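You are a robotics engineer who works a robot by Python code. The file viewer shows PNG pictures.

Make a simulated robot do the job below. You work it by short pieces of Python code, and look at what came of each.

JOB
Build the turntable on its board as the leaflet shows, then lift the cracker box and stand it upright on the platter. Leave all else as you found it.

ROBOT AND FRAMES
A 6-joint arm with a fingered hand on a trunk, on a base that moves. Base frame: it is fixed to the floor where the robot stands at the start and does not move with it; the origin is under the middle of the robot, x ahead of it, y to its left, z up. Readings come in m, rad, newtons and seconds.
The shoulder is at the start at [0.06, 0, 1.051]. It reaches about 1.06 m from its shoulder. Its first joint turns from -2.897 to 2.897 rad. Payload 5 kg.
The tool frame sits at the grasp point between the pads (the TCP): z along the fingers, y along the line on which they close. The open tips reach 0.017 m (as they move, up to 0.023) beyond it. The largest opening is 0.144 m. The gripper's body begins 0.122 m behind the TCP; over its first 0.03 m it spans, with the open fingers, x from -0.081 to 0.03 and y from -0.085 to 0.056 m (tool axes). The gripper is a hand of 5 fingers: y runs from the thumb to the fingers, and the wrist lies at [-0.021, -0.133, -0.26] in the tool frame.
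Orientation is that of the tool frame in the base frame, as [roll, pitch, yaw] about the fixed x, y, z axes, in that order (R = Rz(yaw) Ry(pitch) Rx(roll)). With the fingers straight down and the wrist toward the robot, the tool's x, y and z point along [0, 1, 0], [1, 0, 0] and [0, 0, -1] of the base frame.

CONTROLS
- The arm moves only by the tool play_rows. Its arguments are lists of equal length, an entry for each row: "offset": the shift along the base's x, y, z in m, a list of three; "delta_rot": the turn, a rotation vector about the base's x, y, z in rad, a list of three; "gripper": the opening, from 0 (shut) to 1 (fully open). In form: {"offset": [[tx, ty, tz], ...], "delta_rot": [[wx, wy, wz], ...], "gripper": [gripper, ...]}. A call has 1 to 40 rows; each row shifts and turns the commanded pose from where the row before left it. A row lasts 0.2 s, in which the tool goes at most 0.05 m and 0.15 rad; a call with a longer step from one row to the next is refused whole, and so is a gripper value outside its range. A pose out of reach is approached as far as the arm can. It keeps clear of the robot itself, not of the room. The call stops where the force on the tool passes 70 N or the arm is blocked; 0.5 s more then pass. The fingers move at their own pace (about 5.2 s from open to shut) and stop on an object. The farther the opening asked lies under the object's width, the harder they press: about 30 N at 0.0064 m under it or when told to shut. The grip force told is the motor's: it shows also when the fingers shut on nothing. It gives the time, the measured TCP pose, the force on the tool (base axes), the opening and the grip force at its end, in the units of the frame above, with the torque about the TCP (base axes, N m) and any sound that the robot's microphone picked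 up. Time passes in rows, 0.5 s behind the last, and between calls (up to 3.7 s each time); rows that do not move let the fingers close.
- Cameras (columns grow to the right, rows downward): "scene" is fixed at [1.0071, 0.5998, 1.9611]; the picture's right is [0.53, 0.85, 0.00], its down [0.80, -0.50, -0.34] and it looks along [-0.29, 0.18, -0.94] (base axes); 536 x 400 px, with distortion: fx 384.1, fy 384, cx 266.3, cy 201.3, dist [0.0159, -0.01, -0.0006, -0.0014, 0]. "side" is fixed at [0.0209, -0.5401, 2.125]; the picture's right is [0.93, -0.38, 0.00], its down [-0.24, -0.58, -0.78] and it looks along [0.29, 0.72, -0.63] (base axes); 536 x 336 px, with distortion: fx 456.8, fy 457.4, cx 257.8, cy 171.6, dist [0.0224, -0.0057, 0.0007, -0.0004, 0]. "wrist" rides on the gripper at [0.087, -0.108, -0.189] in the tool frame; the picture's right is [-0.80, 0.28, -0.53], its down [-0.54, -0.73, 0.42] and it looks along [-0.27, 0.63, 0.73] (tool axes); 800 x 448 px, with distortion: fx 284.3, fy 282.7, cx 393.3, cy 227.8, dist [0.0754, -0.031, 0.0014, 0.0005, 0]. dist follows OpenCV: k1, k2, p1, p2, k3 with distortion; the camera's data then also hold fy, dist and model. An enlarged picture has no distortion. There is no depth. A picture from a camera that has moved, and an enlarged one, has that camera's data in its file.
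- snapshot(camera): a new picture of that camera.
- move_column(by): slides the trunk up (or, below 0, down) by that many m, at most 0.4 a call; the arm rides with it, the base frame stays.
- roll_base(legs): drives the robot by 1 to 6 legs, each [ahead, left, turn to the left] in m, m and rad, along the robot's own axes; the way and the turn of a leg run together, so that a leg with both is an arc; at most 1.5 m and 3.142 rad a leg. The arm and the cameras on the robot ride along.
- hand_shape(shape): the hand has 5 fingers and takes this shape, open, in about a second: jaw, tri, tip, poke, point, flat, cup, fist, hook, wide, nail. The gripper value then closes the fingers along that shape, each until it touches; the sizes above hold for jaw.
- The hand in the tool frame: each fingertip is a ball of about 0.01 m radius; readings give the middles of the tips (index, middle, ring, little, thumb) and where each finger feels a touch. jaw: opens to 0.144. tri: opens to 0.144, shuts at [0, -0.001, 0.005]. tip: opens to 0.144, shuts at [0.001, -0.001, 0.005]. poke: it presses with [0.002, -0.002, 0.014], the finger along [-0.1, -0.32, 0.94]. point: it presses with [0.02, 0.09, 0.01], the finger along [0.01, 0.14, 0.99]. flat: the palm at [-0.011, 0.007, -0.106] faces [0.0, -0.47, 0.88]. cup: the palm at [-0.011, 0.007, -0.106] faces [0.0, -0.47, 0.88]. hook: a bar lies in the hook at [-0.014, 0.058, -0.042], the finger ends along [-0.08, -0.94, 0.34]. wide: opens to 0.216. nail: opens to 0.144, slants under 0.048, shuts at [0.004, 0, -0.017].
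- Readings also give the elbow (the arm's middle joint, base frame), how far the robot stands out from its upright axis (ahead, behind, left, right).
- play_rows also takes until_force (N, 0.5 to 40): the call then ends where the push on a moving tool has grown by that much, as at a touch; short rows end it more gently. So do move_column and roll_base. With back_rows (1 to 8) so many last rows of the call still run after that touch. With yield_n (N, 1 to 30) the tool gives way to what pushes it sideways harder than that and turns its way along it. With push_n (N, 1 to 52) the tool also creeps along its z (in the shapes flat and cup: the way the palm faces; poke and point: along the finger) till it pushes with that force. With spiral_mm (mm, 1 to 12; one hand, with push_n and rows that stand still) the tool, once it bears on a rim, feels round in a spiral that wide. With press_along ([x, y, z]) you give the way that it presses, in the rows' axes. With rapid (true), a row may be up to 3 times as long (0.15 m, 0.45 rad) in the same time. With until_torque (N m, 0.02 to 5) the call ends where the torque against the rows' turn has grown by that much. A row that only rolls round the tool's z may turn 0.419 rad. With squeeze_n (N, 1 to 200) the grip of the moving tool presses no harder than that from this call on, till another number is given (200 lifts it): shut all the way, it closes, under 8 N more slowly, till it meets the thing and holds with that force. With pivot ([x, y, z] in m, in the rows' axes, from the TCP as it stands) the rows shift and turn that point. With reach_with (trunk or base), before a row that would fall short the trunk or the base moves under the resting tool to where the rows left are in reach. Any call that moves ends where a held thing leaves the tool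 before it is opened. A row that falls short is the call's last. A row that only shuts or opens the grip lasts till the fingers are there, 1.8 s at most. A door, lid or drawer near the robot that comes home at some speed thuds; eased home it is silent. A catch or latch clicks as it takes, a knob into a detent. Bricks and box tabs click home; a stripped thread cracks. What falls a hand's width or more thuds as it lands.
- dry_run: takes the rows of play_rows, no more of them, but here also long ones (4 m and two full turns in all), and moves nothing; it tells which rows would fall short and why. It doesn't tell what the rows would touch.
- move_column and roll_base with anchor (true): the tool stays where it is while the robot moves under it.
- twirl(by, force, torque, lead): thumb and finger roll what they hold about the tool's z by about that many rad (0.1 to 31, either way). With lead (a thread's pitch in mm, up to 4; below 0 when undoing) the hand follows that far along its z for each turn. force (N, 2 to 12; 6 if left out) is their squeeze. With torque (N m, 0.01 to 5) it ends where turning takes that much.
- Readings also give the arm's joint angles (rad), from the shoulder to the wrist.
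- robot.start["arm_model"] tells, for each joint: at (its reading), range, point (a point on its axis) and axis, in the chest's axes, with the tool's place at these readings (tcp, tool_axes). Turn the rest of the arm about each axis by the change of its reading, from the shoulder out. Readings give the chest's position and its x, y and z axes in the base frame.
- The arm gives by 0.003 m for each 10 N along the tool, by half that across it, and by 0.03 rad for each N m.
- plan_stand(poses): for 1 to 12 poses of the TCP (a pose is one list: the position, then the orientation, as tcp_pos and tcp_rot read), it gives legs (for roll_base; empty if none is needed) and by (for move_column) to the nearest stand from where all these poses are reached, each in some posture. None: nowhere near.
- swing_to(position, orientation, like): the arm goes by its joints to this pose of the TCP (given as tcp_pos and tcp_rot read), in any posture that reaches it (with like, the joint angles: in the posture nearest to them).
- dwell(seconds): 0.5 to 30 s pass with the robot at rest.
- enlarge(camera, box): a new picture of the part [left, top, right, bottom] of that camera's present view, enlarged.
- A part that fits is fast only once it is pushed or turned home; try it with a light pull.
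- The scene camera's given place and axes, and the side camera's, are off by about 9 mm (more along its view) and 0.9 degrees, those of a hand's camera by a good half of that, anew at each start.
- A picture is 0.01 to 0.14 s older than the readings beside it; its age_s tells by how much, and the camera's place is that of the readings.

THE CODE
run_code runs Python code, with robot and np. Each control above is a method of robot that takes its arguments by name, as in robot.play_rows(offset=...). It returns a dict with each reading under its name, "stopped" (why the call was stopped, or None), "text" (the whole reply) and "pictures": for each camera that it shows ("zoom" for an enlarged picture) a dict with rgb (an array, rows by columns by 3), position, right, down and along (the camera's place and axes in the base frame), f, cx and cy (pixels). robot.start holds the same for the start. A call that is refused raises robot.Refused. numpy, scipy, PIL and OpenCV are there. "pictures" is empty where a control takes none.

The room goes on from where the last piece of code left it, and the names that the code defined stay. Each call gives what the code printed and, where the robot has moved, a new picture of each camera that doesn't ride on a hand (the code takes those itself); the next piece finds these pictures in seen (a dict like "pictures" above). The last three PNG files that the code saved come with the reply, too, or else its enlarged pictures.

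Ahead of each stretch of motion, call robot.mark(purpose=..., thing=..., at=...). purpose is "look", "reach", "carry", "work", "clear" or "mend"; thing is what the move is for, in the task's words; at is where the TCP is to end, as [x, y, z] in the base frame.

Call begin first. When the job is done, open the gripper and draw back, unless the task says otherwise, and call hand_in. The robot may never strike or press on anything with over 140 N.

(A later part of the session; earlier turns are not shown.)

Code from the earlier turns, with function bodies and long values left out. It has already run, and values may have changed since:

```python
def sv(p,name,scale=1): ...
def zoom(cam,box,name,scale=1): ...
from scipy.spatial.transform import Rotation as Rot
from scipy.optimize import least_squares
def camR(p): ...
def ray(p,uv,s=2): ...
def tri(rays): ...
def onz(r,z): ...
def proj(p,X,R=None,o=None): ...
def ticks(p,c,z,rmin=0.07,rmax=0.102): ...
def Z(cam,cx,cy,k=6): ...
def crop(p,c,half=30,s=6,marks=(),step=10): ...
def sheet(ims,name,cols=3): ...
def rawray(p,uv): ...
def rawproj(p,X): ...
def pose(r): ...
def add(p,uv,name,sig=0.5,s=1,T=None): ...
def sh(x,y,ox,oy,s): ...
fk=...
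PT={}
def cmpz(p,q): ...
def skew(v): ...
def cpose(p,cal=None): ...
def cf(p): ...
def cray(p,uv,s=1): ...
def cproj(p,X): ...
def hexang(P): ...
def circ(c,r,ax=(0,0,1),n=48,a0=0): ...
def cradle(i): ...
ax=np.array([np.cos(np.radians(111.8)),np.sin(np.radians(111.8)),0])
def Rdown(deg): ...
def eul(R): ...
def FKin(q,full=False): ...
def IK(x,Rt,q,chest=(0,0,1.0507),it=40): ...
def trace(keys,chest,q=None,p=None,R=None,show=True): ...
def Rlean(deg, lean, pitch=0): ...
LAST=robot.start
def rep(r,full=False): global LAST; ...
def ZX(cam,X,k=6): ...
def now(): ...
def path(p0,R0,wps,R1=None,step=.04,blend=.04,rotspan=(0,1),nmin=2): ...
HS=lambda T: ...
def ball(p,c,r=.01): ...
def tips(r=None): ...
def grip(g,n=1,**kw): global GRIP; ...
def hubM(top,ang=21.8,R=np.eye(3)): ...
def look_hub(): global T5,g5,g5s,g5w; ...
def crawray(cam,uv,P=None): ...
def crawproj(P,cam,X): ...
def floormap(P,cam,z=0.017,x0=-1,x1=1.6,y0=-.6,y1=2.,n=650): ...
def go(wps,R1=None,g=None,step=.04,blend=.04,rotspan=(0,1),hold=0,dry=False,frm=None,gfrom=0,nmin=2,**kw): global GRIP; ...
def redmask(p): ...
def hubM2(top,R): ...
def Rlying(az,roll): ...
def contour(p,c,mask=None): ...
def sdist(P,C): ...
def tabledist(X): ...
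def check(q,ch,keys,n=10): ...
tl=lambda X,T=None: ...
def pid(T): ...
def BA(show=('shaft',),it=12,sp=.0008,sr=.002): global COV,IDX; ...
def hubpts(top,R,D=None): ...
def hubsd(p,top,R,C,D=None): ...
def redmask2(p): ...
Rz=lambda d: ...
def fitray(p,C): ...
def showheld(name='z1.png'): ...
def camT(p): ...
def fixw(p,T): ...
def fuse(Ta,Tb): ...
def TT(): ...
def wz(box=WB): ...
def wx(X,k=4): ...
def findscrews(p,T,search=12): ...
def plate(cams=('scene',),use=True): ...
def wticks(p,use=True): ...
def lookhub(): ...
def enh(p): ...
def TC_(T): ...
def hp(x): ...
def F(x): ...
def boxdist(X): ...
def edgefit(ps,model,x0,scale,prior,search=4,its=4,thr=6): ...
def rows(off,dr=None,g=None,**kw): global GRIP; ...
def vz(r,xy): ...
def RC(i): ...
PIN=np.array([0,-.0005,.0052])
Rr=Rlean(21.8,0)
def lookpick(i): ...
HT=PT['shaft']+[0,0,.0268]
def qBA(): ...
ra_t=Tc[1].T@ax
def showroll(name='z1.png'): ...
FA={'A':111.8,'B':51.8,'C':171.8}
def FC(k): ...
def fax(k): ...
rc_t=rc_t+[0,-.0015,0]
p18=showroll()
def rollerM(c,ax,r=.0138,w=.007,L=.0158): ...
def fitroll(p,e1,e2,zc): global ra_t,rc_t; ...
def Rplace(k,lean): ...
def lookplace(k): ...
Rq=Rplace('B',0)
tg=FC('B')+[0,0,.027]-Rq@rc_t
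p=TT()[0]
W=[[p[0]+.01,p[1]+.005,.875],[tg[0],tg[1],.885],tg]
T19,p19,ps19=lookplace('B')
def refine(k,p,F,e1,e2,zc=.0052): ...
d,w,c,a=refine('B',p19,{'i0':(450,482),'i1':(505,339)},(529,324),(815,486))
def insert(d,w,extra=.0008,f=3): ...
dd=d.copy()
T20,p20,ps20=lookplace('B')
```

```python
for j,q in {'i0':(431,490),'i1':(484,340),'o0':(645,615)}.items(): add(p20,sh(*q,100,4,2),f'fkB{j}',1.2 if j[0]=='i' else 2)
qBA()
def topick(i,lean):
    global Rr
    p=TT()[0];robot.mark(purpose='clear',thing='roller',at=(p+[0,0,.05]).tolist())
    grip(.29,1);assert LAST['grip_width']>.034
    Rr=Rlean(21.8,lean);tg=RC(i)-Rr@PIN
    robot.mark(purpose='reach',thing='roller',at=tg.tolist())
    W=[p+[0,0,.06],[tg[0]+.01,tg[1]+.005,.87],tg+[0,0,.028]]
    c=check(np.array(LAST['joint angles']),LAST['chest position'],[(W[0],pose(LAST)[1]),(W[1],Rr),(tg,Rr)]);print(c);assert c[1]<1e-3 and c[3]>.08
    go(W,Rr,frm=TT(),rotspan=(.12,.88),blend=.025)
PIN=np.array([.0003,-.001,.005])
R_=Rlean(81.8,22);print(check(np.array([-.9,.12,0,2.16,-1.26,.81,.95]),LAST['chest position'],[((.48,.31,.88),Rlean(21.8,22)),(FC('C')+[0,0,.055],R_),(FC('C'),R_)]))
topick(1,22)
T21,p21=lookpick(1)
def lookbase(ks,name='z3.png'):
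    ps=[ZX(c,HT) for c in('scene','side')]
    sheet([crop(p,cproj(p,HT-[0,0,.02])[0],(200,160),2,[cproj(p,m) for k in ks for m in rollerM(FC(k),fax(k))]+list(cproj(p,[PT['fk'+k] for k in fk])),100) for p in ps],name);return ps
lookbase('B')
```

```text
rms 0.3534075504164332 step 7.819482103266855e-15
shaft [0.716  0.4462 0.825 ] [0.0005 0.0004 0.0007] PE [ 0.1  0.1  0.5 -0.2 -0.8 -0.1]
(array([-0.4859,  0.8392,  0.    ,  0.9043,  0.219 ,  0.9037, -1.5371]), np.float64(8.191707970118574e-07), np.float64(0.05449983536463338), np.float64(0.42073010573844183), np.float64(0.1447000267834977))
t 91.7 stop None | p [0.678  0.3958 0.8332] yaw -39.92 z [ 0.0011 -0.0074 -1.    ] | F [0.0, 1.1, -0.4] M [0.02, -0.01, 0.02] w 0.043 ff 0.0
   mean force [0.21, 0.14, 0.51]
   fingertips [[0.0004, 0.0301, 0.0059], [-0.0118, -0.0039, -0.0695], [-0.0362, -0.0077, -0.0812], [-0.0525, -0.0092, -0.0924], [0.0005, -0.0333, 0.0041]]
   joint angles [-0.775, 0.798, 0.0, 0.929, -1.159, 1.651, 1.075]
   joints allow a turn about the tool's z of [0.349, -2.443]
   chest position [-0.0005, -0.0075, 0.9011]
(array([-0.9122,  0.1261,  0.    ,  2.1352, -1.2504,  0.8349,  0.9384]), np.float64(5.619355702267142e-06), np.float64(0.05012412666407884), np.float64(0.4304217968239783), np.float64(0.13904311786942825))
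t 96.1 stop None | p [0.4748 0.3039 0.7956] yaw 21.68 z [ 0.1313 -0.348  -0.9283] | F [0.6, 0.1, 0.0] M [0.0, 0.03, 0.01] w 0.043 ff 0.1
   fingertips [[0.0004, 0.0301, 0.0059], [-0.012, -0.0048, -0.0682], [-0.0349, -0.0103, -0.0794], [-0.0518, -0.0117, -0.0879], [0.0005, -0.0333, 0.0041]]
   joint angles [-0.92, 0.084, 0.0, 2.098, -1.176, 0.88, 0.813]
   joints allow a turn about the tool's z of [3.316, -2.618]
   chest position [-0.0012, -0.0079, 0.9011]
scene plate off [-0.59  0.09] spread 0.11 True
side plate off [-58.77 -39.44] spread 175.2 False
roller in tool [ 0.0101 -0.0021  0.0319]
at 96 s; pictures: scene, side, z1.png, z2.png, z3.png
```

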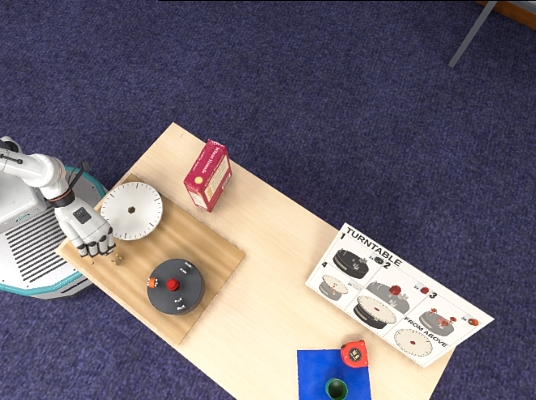

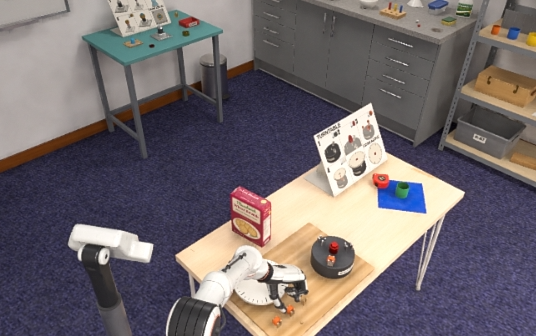

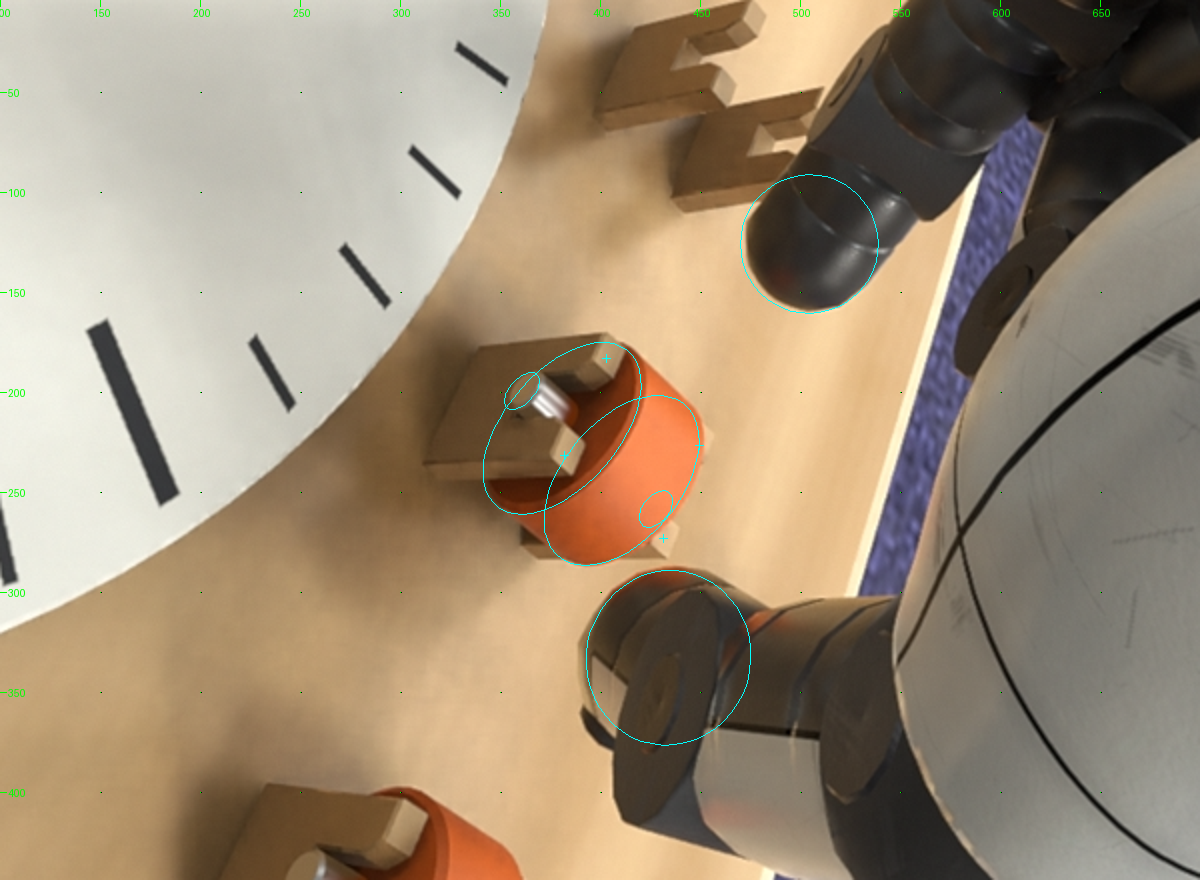

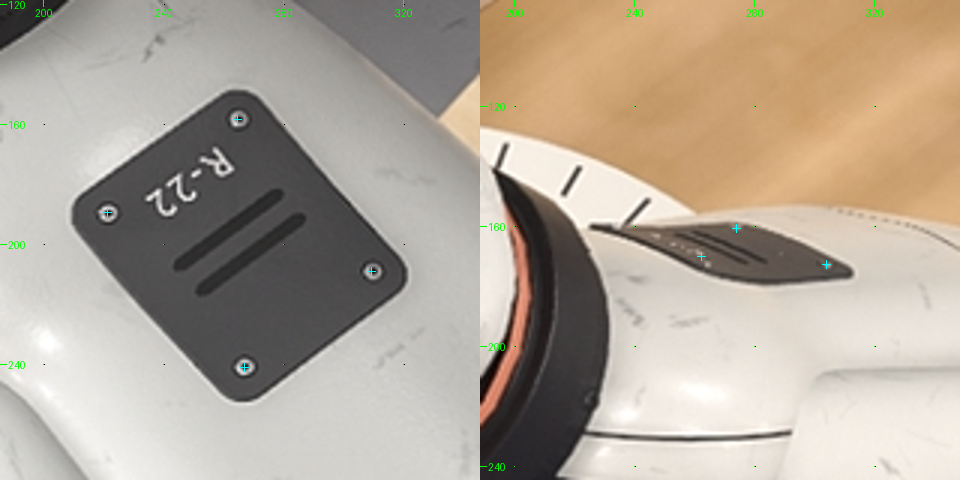

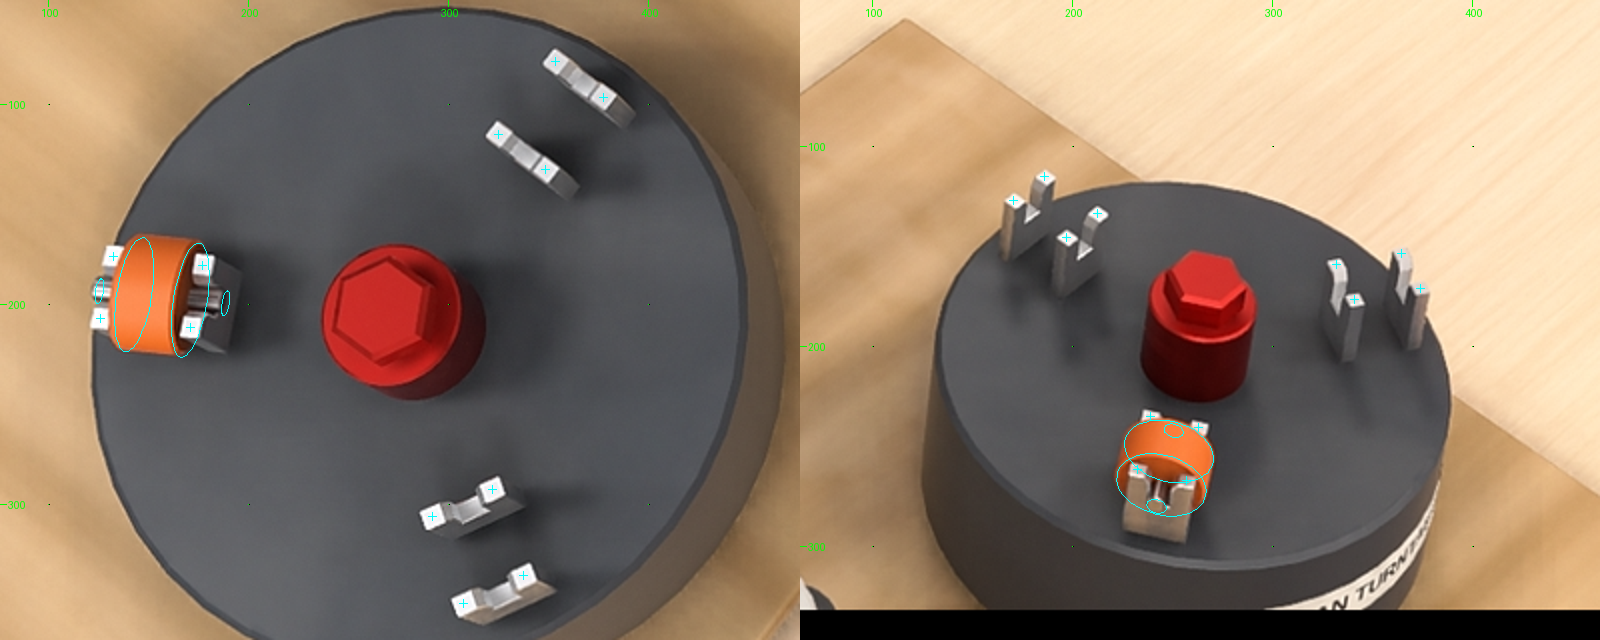

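```python
def down(i,p,F):
    for k,q in F.items(): add(p,sh(*q,100,4,2),f'cr{i}{k}',1.2)
    qBA();Tc=TC_(TT());print(tl(RC(i),Tc))
    go([RC(i)-Rr@PIN],Rr,.27,frm=Tc,step=.012)
    return lookpick(i)
T22,p22=down(1,p21,{'fp':(608,357),'fm':(567,450),'nm':(665,540)})
```

```text
rms 0.35441050793657297 step 5.185626414932318e-15
shaft [0.716  0.4463 0.825 ] [0.0005 0.0004 0.0007] PE [-0.2 -0.1 -0.1  0.4 -0.   0.2]
[ 0.0101 -0.0018  0.0317]
t 97.3 stop None | p [0.4731 0.304  0.768 ] yaw 22.26 z [ 0.1448 -0.3455 -0.9272] | F [-0.2, -0.5, -1.2] M [-0.02, -0.01, 0.02] w 0.0377 ff 0.1
   fingertips [[-0.0005, 0.0304, 0.006], [-0.0132, -0.0053, -0.0662], [-0.0354, -0.01, -0.0781], [-0.0517, -0.0106, -0.0863], [0.0002, -0.0312, 0.0048]]
   joint angles [-0.923, 0.12, 0.0, 2.14, -1.253, 0.824, 0.939]
   joints allow a turn about the tool's z of [3.316, -0.349]
   chest position [-0.0013, -0.0079, 0.9012]
scene plate off [-0.86 -0.04] spread 0.19 True
side plate off [-58.74 -40.89] spread 175.85 False
roller in tool [-0.0002 -0.0014  0.005 ]
at 97 s; pictures: scene, side, z1.png, z2.png
```

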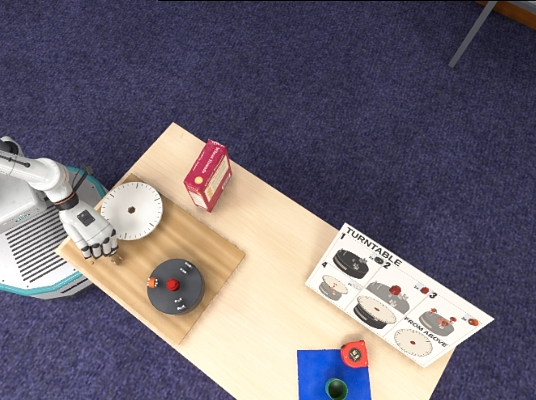

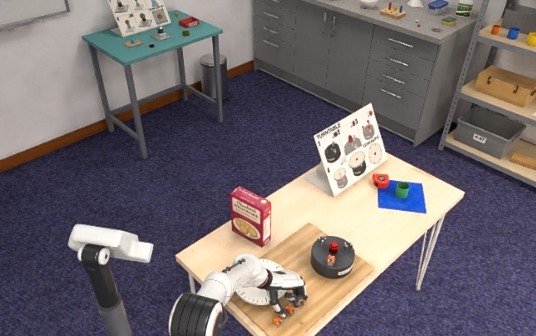

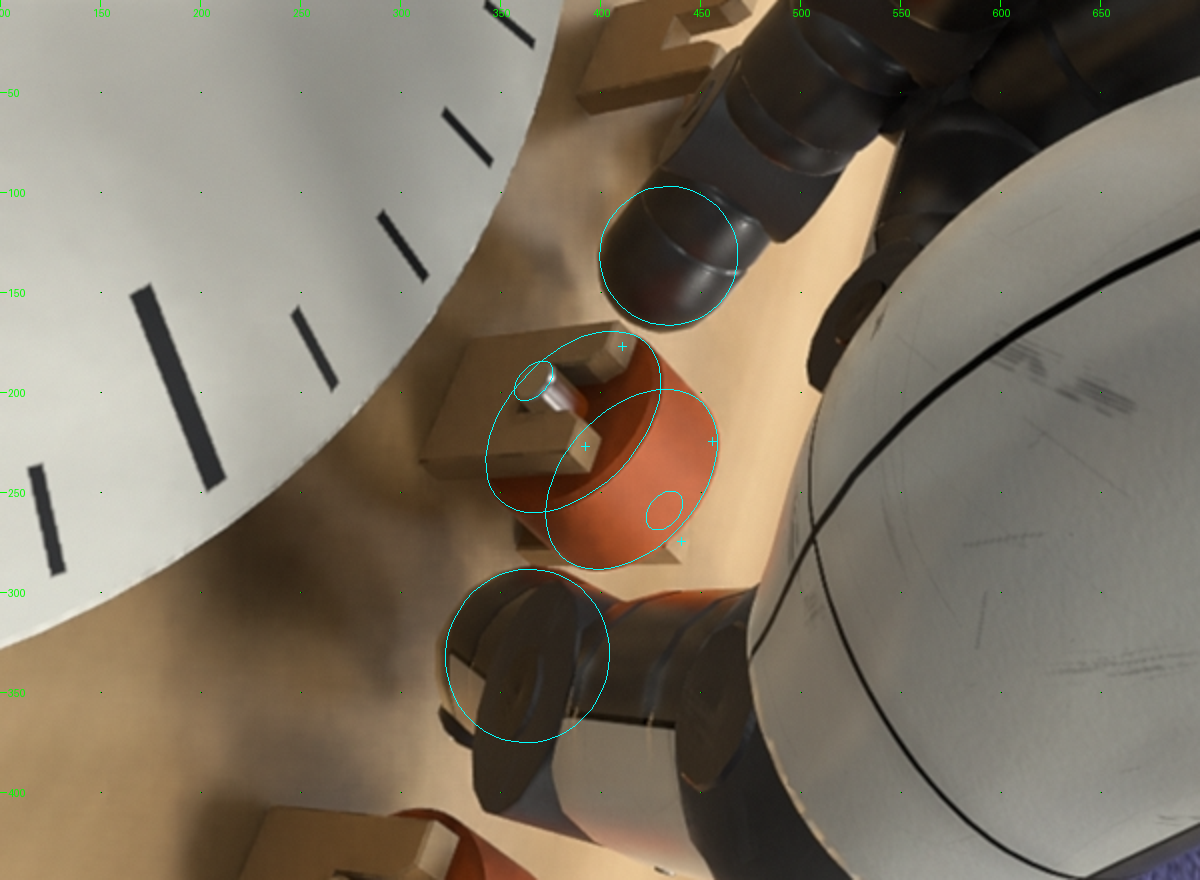

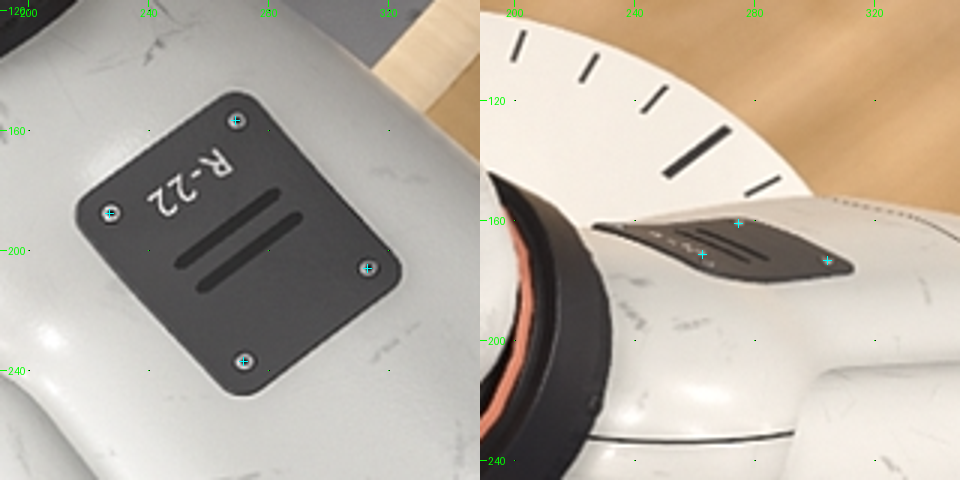

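```python
def pickcarry(i,k,lean):
    global rc_t,ra_t
    T=TT();rc_t=tl(RC(i),T);ra_t=T[1].T@ax
    r=grip(0,2,squeeze_n=4.5);t=r['touch'];a,b=np.array(t[0]),np.array(t[4]);print('touch mid',(a+b)/2-rc_t,a-b)
    assert np.linalg.norm(((a+b)/2-rc_t)[[0,2]])<.0025 and .024<(a-b)[1]<.031
    Rq=Rplace(k,lean);tg=FC(k)+[0,0,.027]-Rq@rc_t;p=TT()[0]
    robot.mark(purpose='carry',thing='roller',at=(tg-[0,0,.027]).tolist())
    W=[[p[0],p[1],.88],[tg[0],tg[1],.898],tg]
    c=check(np.array(LAST['joint angles']),LAST['chest position'],[(W[0],pose(LAST)[1]),(W[1],Rq),(tg,Rq)]);print(c);assert c[1]<1e-3 and c[3]>.08
    off,dr=path(p+[0,0,.02],TT()[1],W,Rq,.032,.035,(.08,.88))
    rows(np.r_[[[0,0,.004],[0,0,.007],[0,0,.009]],off],np.r_[np.zeros((3,3)),dr])
    return lookplace(k)
T23,p23,ps23=pickcarry(1,'C',22)
```

```text
t 98.8 stop None | p [0.4729 0.3039 0.7681] yaw 22.26 z [ 0.1448 -0.3455 -0.9272] | F [1.4, -0.2, -0.6] M [-0.03, -0.01, -0.02] w 0.0222 ff 4.6
   mean force [-0.15, 0.19, -0.06]
   fingertips [[0.0014, 0.0211, 0.0059], [-0.0121, -0.0048, -0.076], [-0.0343, -0.0099, -0.087], [-0.0515, -0.0109, -0.0949], [-0.0001, -0.024, 0.0045]]
   touch [[0.0014, 0.0127, 0.0064], None, None, None, [-0.0006, -0.0135, 0.0039]]
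   joint angles [-0.923, 0.12, 0.0, 2.14, -1.253, 0.824, 0.941]
   joints allow a turn about the tool's z of [3.316, -0.349]
   chest position [-0.0013, -0.0079, 0.9012]
touch mid [0.0006 0.001  0.0001] [0.002  0.0262 0.0025]
(array([-0.4879,  0.8358,  0.    ,  0.8334,  0.1678,  0.9865, -1.5234]), np.float64(1.62046310236861e-06), np.float64(0.05012958589995223), np.float64(0.4358602313937596), np.float64(0.15143582941778377))
t 103.7 stop None | p [0.7732 0.4389 0.8592] yaw 81.85 z [ 0.3688 -0.0542 -0.9279] | F [0.0, -0.3, 0.0] M [0.01, -0.01, 0.01] w 0.0217 ff 4.3
   fingertips [[0.0014, 0.0211, 0.0059], [-0.0119, -0.0038, -0.0792], [-0.0359, -0.0086, -0.0898], [-0.0508, -0.009, -0.0969], [-0.0001, -0.024, 0.0045]]
   touch [[0.001, 0.0129, 0.0064], None, None, None, [0.0002, -0.0142, 0.0049]]
   joint angles [-0.503, 0.831, 0.0, 0.834, 0.162, 0.988, -1.513]
   joints allow a turn about the tool's z of [0.524, -0.175]
   chest position [-0.0003, -0.0077, 0.9011]
{'i0': array([517., 306.]), 'i1': array([457., 452.]), 'o0': array([651., 436.]), 'o1': array([599., 579.]), 'hub': array([251.,  21.])}
scene plate off [1.94 0.58] spread 0.6 True
at 104 s; pictures: scene, side, z1.png, z2.png
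```

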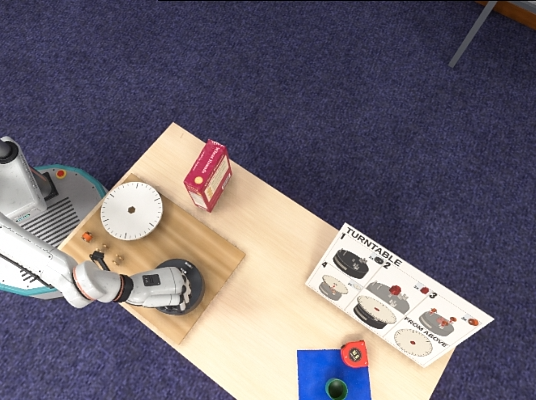

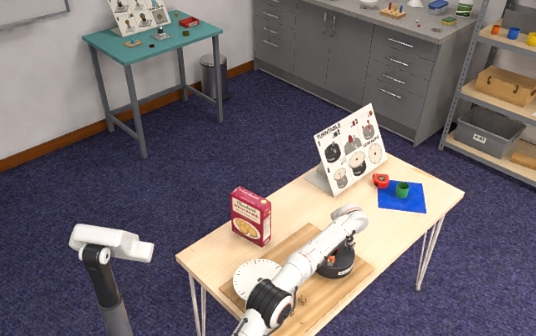

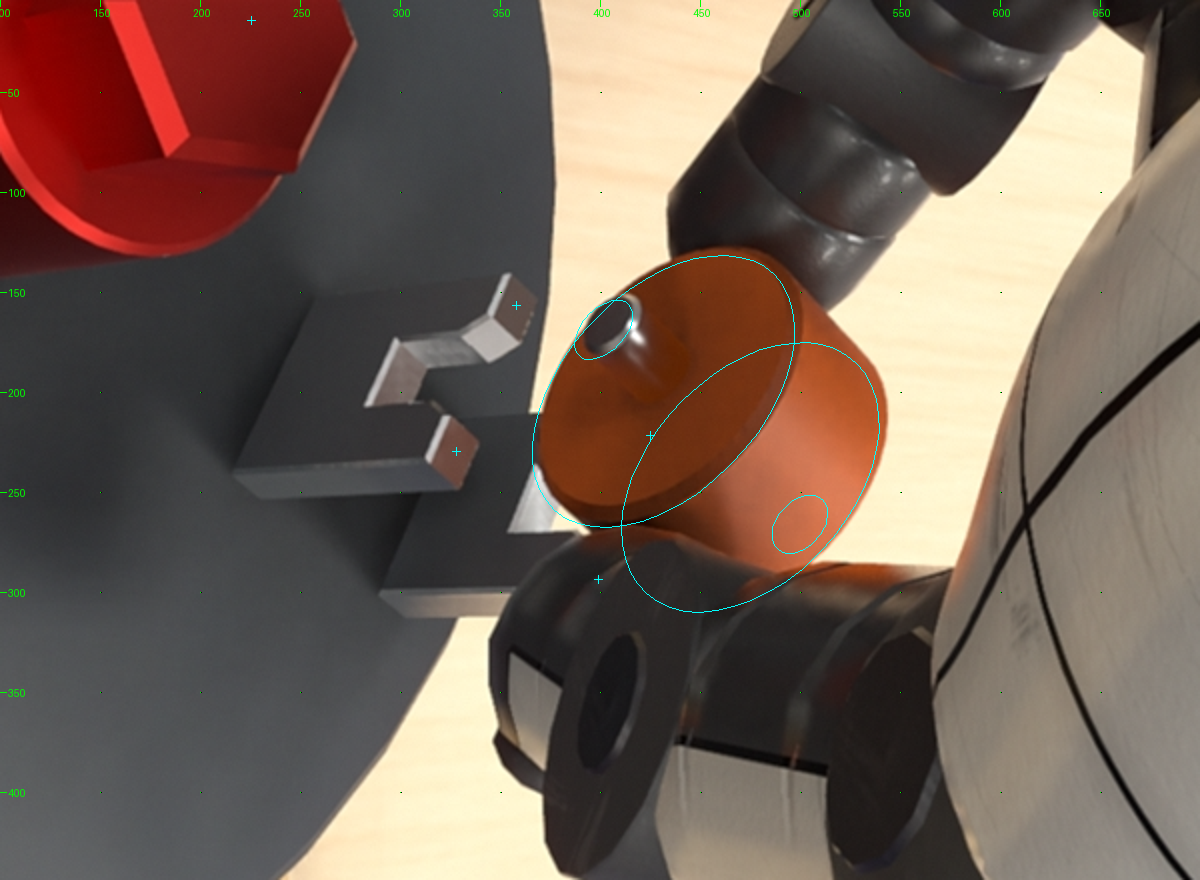

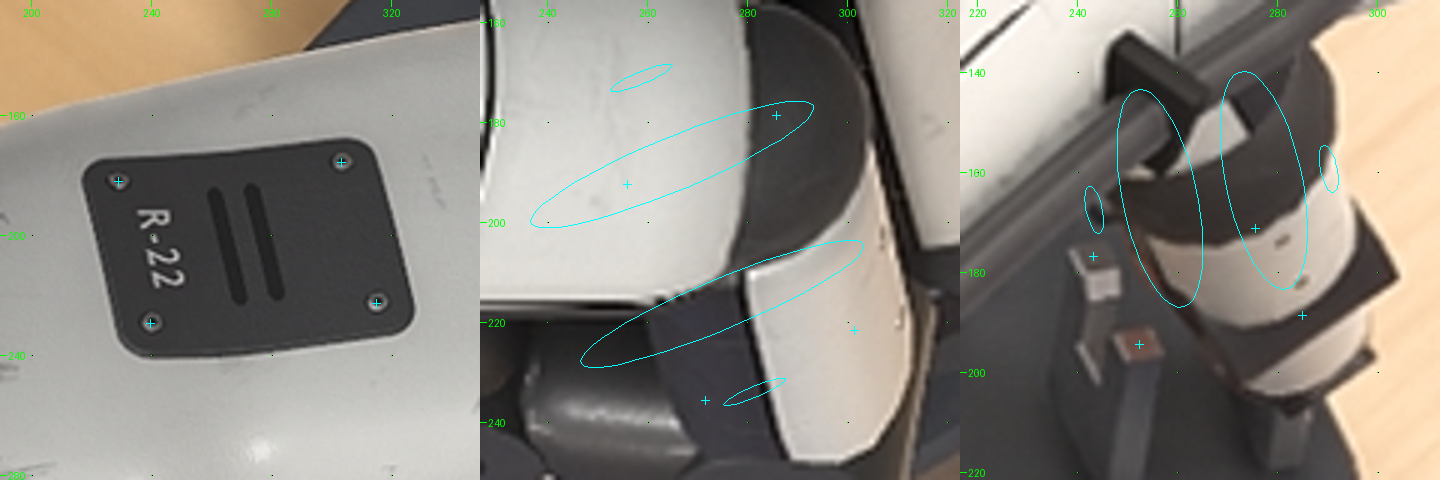

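```python
d,w,c,a=refine('C',p23,{'i0':(514,308),'i1':(453,452)},(611,323),(804,523),.0052)
crop(p23,(440,214),(110,110),4,[cproj(p23,m) for m in rollerM(T23[0]+T23[1]@rc_t,T23[1]@ra_t,.014)],50).save('z1.png')
```

```text
rms 0.35620850117254227 step 2.1196418344578213e-14
shaft [0.716  0.4462 0.8249] [0.0005 0.0004 0.0007] PE [ 0.3  0.3 -0.2 -0.4  0.2 -0.3]
[-0.0007 -0.0008  0.0052] [ 0.9262  0.0205 -0.3764] [-0.1  0.4  0.  -0.4 -0.1  0.3  0.2  0.8]
off along axle -0.36 across 1.14 z 27.1 mm turn deg [-0.0388 -0.269   1.1766]
at 104 s; pictures: z1.png
```

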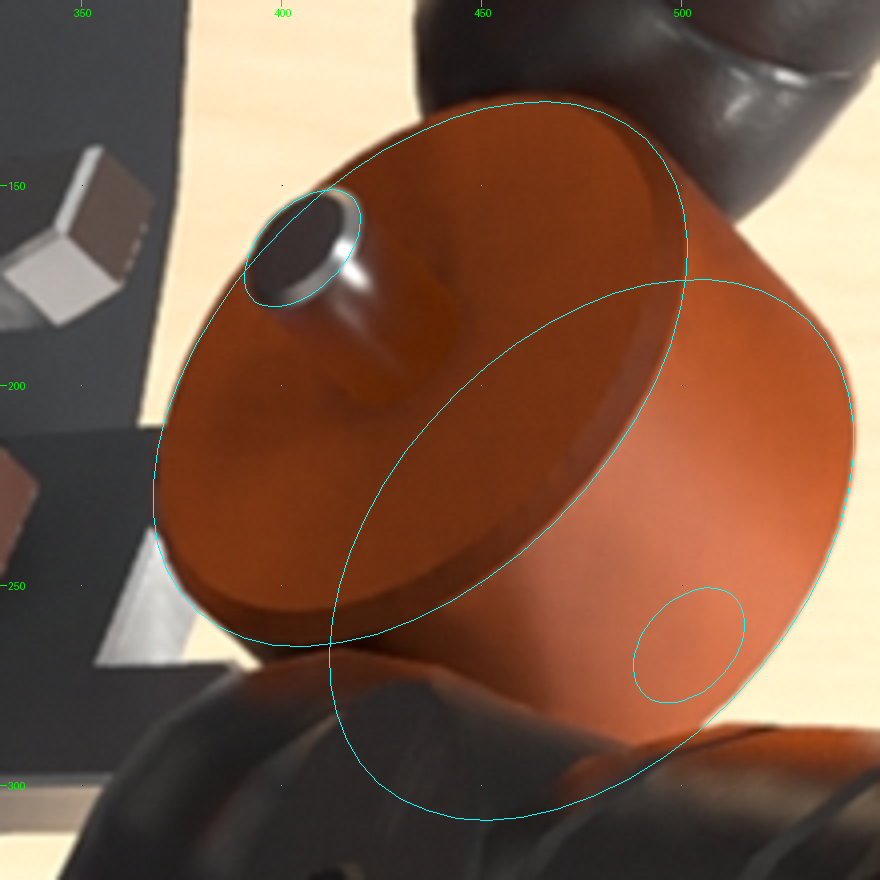

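```python
dd=d.copy();dd[:2]*=.9
insert(dd,w*.8,extra=.0005)
T24,p24,ps24=lookplace('C');print(T24[0]+T24[1]@rc_t-FC('C'))
```

```text
t 106.5 stop stopped in row 11: the force on the tool changed by as much as was asked; the commanded pose now lies on the row's line, as far along as the tool got | p [0.7739 0.439  0.8372] yaw 82.99 z [ 0.3765 -0.0458 -0.9253] | F [2.1, -1.0, 0.4] M [0.02, 0.0, -0.02] w 0.0215 ff 4.7
   fingertips [[-0.0003, 0.0211, 0.0062], [-0.0119, -0.0038, -0.0792], [-0.0359, -0.0086, -0.0898], [-0.0508, -0.009, -0.0969], [-0.0001, -0.024, 0.0045]]
   touch [[0.0015, 0.0132, 0.006], None, None, None, [-0.0001, -0.0136, 0.005]]
   joint angles [-0.497, 0.827, 0.0, 0.899, 0.225, 0.927, -1.567]
   joints allow a turn about the tool's z of [0.524, -0.175]
   chest position [-0.0005, -0.0089, 0.9019]
   stopped in row 11 the force on the tool changed by as much as was asked; the commanded pose now lies on the row's line, as far along as the tool got
{'i0': array([503., 307.]), 'i1': array([446., 457.]), 'o0': array([631., 449.]), 'o1': array([583., 598.]), 'hub': array([269., -16.])}
scene plate off [1.29 0.58] spread 0.33 True
[0.     0.0002 0.005 ]
at 106 s; pictures: scene, side, z1.png, z2.png
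```

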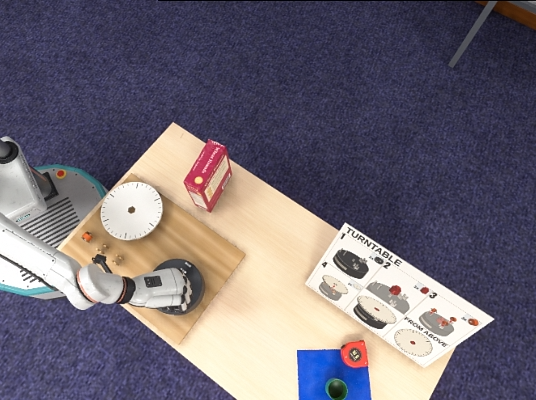

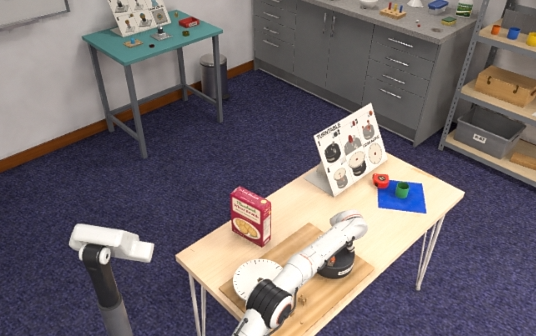

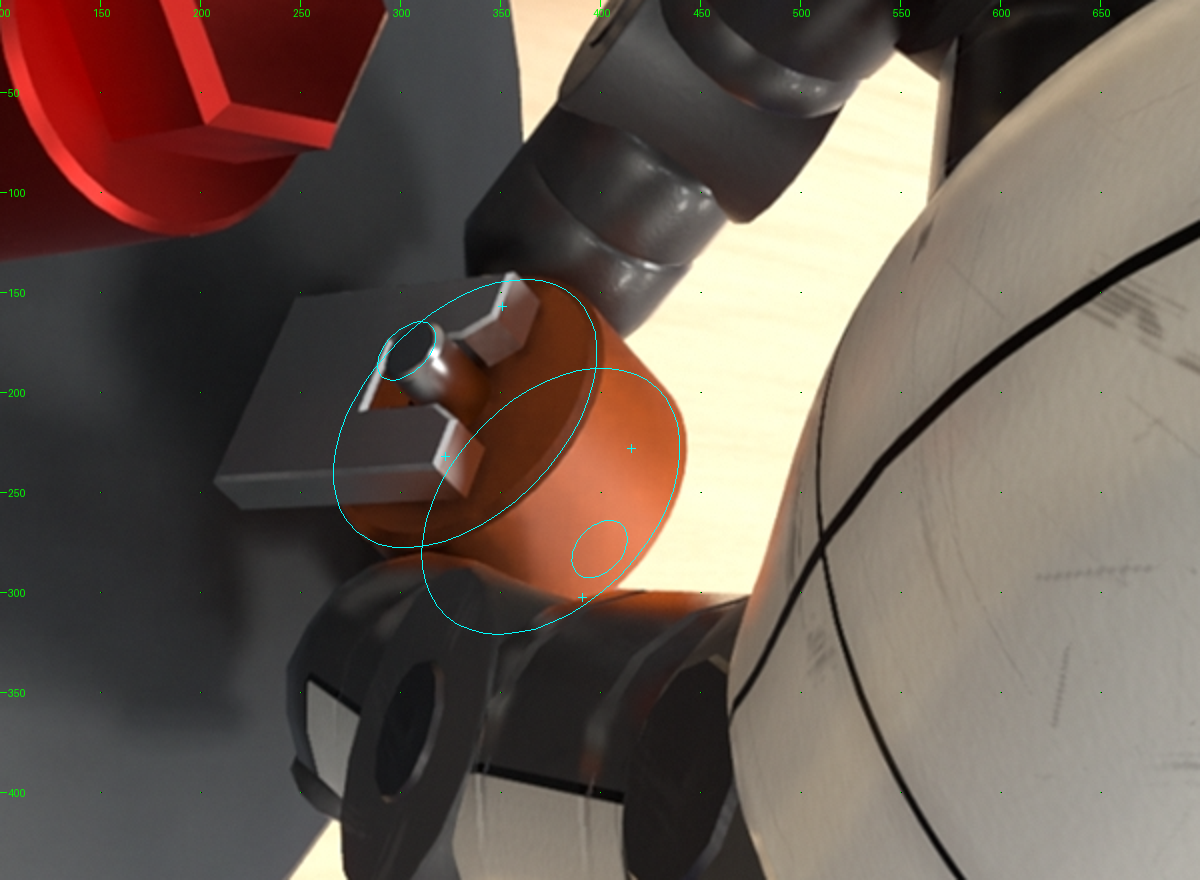

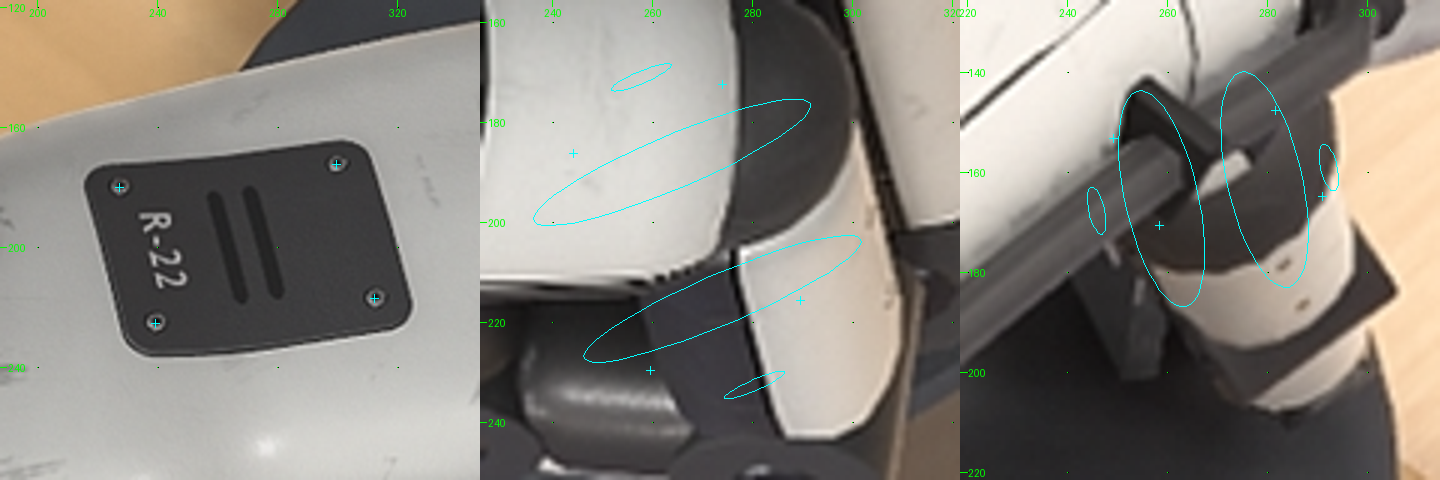

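```python
d,w,c,a=refine('C',p24,{'i0':(517,308),'i1':(458,458)},(410,352),(604,551),.0052)
o=-fax('C')*.0006
rows([[o[0],o[1],-.0008]]+[[0,0,-(d[2]-.0008)/3]]*3,until_force=3)
T25,p25,ps25=lookplace('C');print(T25[0]+T25[1]@rc_t-FC('C'))
```

```text
rms 0.35674527063666495 step 1.6260440052079501e-13
shaft [0.7161 0.4462 0.825 ] [0.0004 0.0004 0.0007] PE [-0.   0.1 -1.2 -0.   0.6  0.1]
[-0.001  -0.0007  0.0052] [ 0.9276  0.0224 -0.3728] [ 0.1  0.1 -0.1 -0.1 -0.   0.1 -0.3  0.1]
off along axle -0.22 across 0.33 z 3.9 mm turn deg [0.0578 0.4012 0.083 ]
t 107.6 stop None | p [0.7751 0.4389 0.8326] yaw 83.09 z [ 0.3768 -0.0434 -0.9253] | F [-1.6, 0.1, 2.0] M [-0.01, -0.01, 0.01] w 0.0215 ff 4.0
   fingertips [[-0.0003, 0.0211, 0.0062], [-0.0119, -0.0038, -0.0792], [-0.0359, -0.0086, -0.0898], [-0.0508, -0.009, -0.0969], [-0.0001, -0.024, 0.0045]]
   touch [[0.0012, 0.0127, 0.0059], None, None, None, [0.0005, -0.0147, 0.0043]]
   joint angles [-0.497, 0.831, 0.0, 0.901, 0.232, 0.922, -1.573]
   joints allow a turn about the tool's z of [0.524, -0.175]
   chest position [-0.0007, -0.0089, 0.902]
{'i0': array([509., 301.]), 'i1': array([453., 453.]), 'o0': array([638., 446.]), 'o1': array([590., 597.]), 'hub': array([275., -30.])}
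scene plate off [-0.29 -2.62] spread 0.33 True
[0.0018 0.     0.0005]
at 108 s; pictures: scene, side, z1.png, z2.png
```

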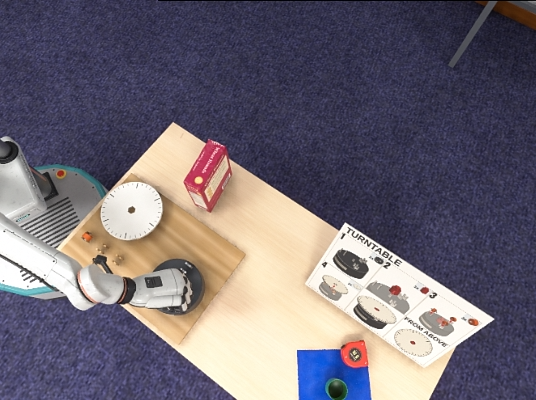

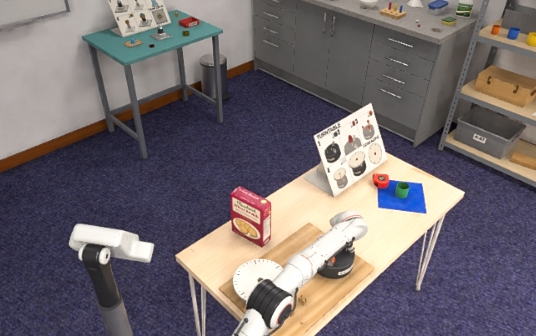

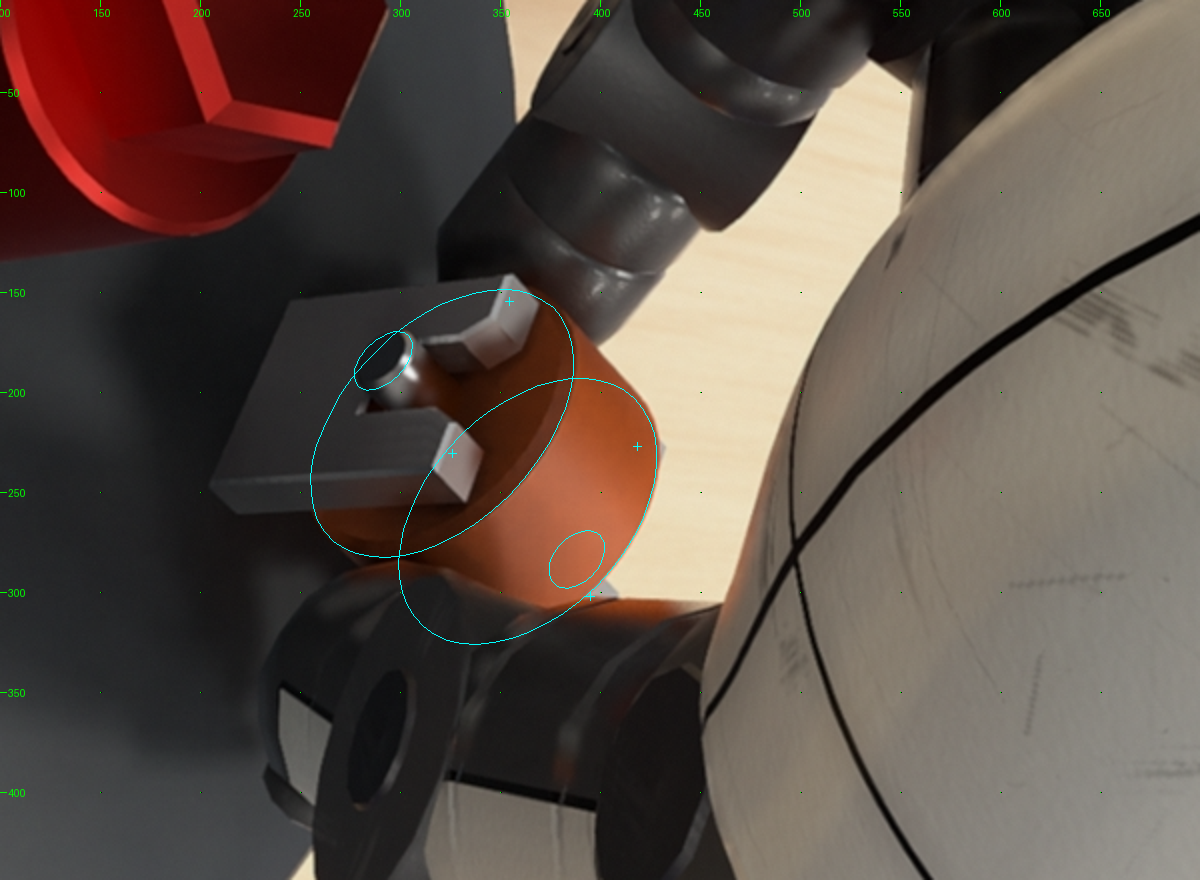

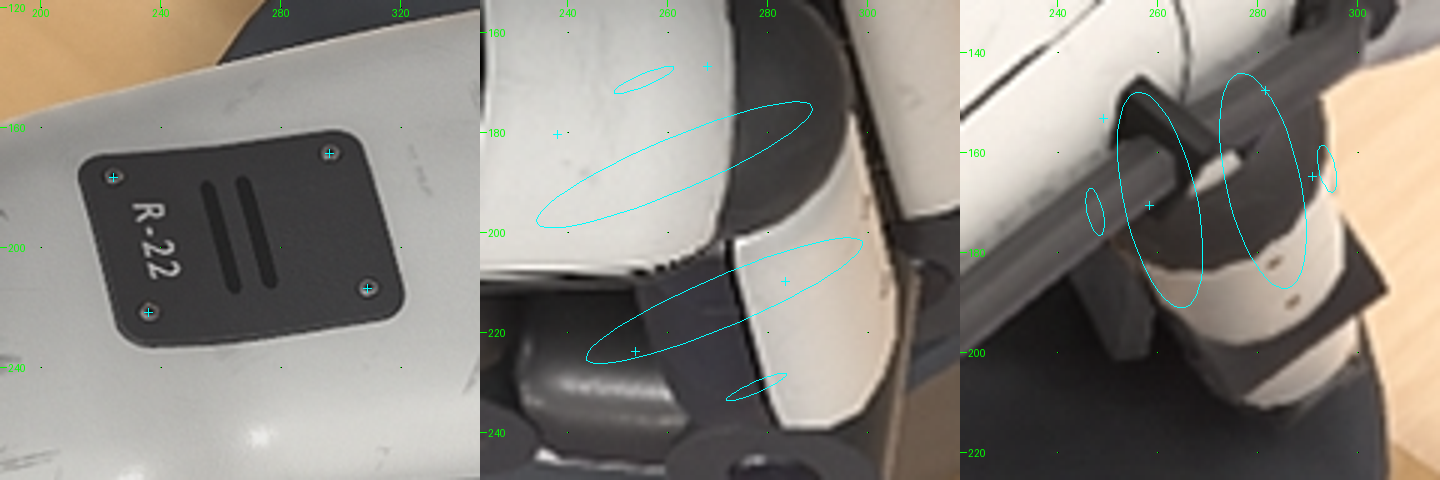

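```python
PIN=np.array([.0005,-.0008,.0052])
topick(0,10)
T26,p26=lookpick(0)
lookbase('BC')
```

```text
t 109.3 stop None | p [0.7745 0.4384 0.8311] yaw 83.10 z [ 0.3766 -0.045  -0.9253] | F [-0.6, 0.3, 0.1] M [0.04, 0.01, -0.05] w 0.0399 ff 0.0
   mean force [-0.08, -0.14, 0.34]
   fingertips [[0.0005, 0.0316, 0.0054], [-0.0134, -0.004, -0.069], [-0.0349, -0.009, -0.0795], [-0.0522, -0.0115, -0.0874], [0.0005, -0.0324, 0.0057]]
   joint angles [-0.497, 0.833, 0.0, 0.901, 0.232, 0.922, -1.573]
   joints allow a turn about the tool's z of [0.524, -0.175]
   chest position [-0.0006, -0.0089, 0.9019]
(array([-0.8734, -0.1081,  0.    ,  2.3676, -1.0783,  0.6264,  0.9988]), np.float64(4.0369183636518865e-07), np.float64(0.05192315621094158), np.float64(0.1980059626231485), np.float64(0.14322879622836082))
t 113.8 stop None | p [0.4153 0.2789 0.7977] yaw 21.76 z [ 0.0637 -0.1663 -0.984 ] | F [0.7, 0.7, 0.2] M [-0.02, 0.03, 0.03] w 0.0399 ff 0.1
   fingertips [[0.0005, 0.0316, 0.0054], [-0.0124, -0.0048, -0.0676], [-0.0348, -0.01, -0.0777], [-0.0522, -0.0115, -0.0874], [0.0005, -0.0324, 0.0057]]
   joint angles [-0.881, -0.159, 0.0, 2.327, -0.984, 0.695, 0.843]
   joints allow a turn about the tool's z of [3.316, -0.175]
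   chest position [-0.0016, -0.0078, 0.9008]
scene plate off [-0.67 -0.75] spread 0.28 True
side plate off [-0.41 -0.25] spread 0.32 True
roller in tool [ 0.006  -0.0025  0.0343]
at 114 s; pictures: scene, side, z1.png, z2.png, z3.png
```

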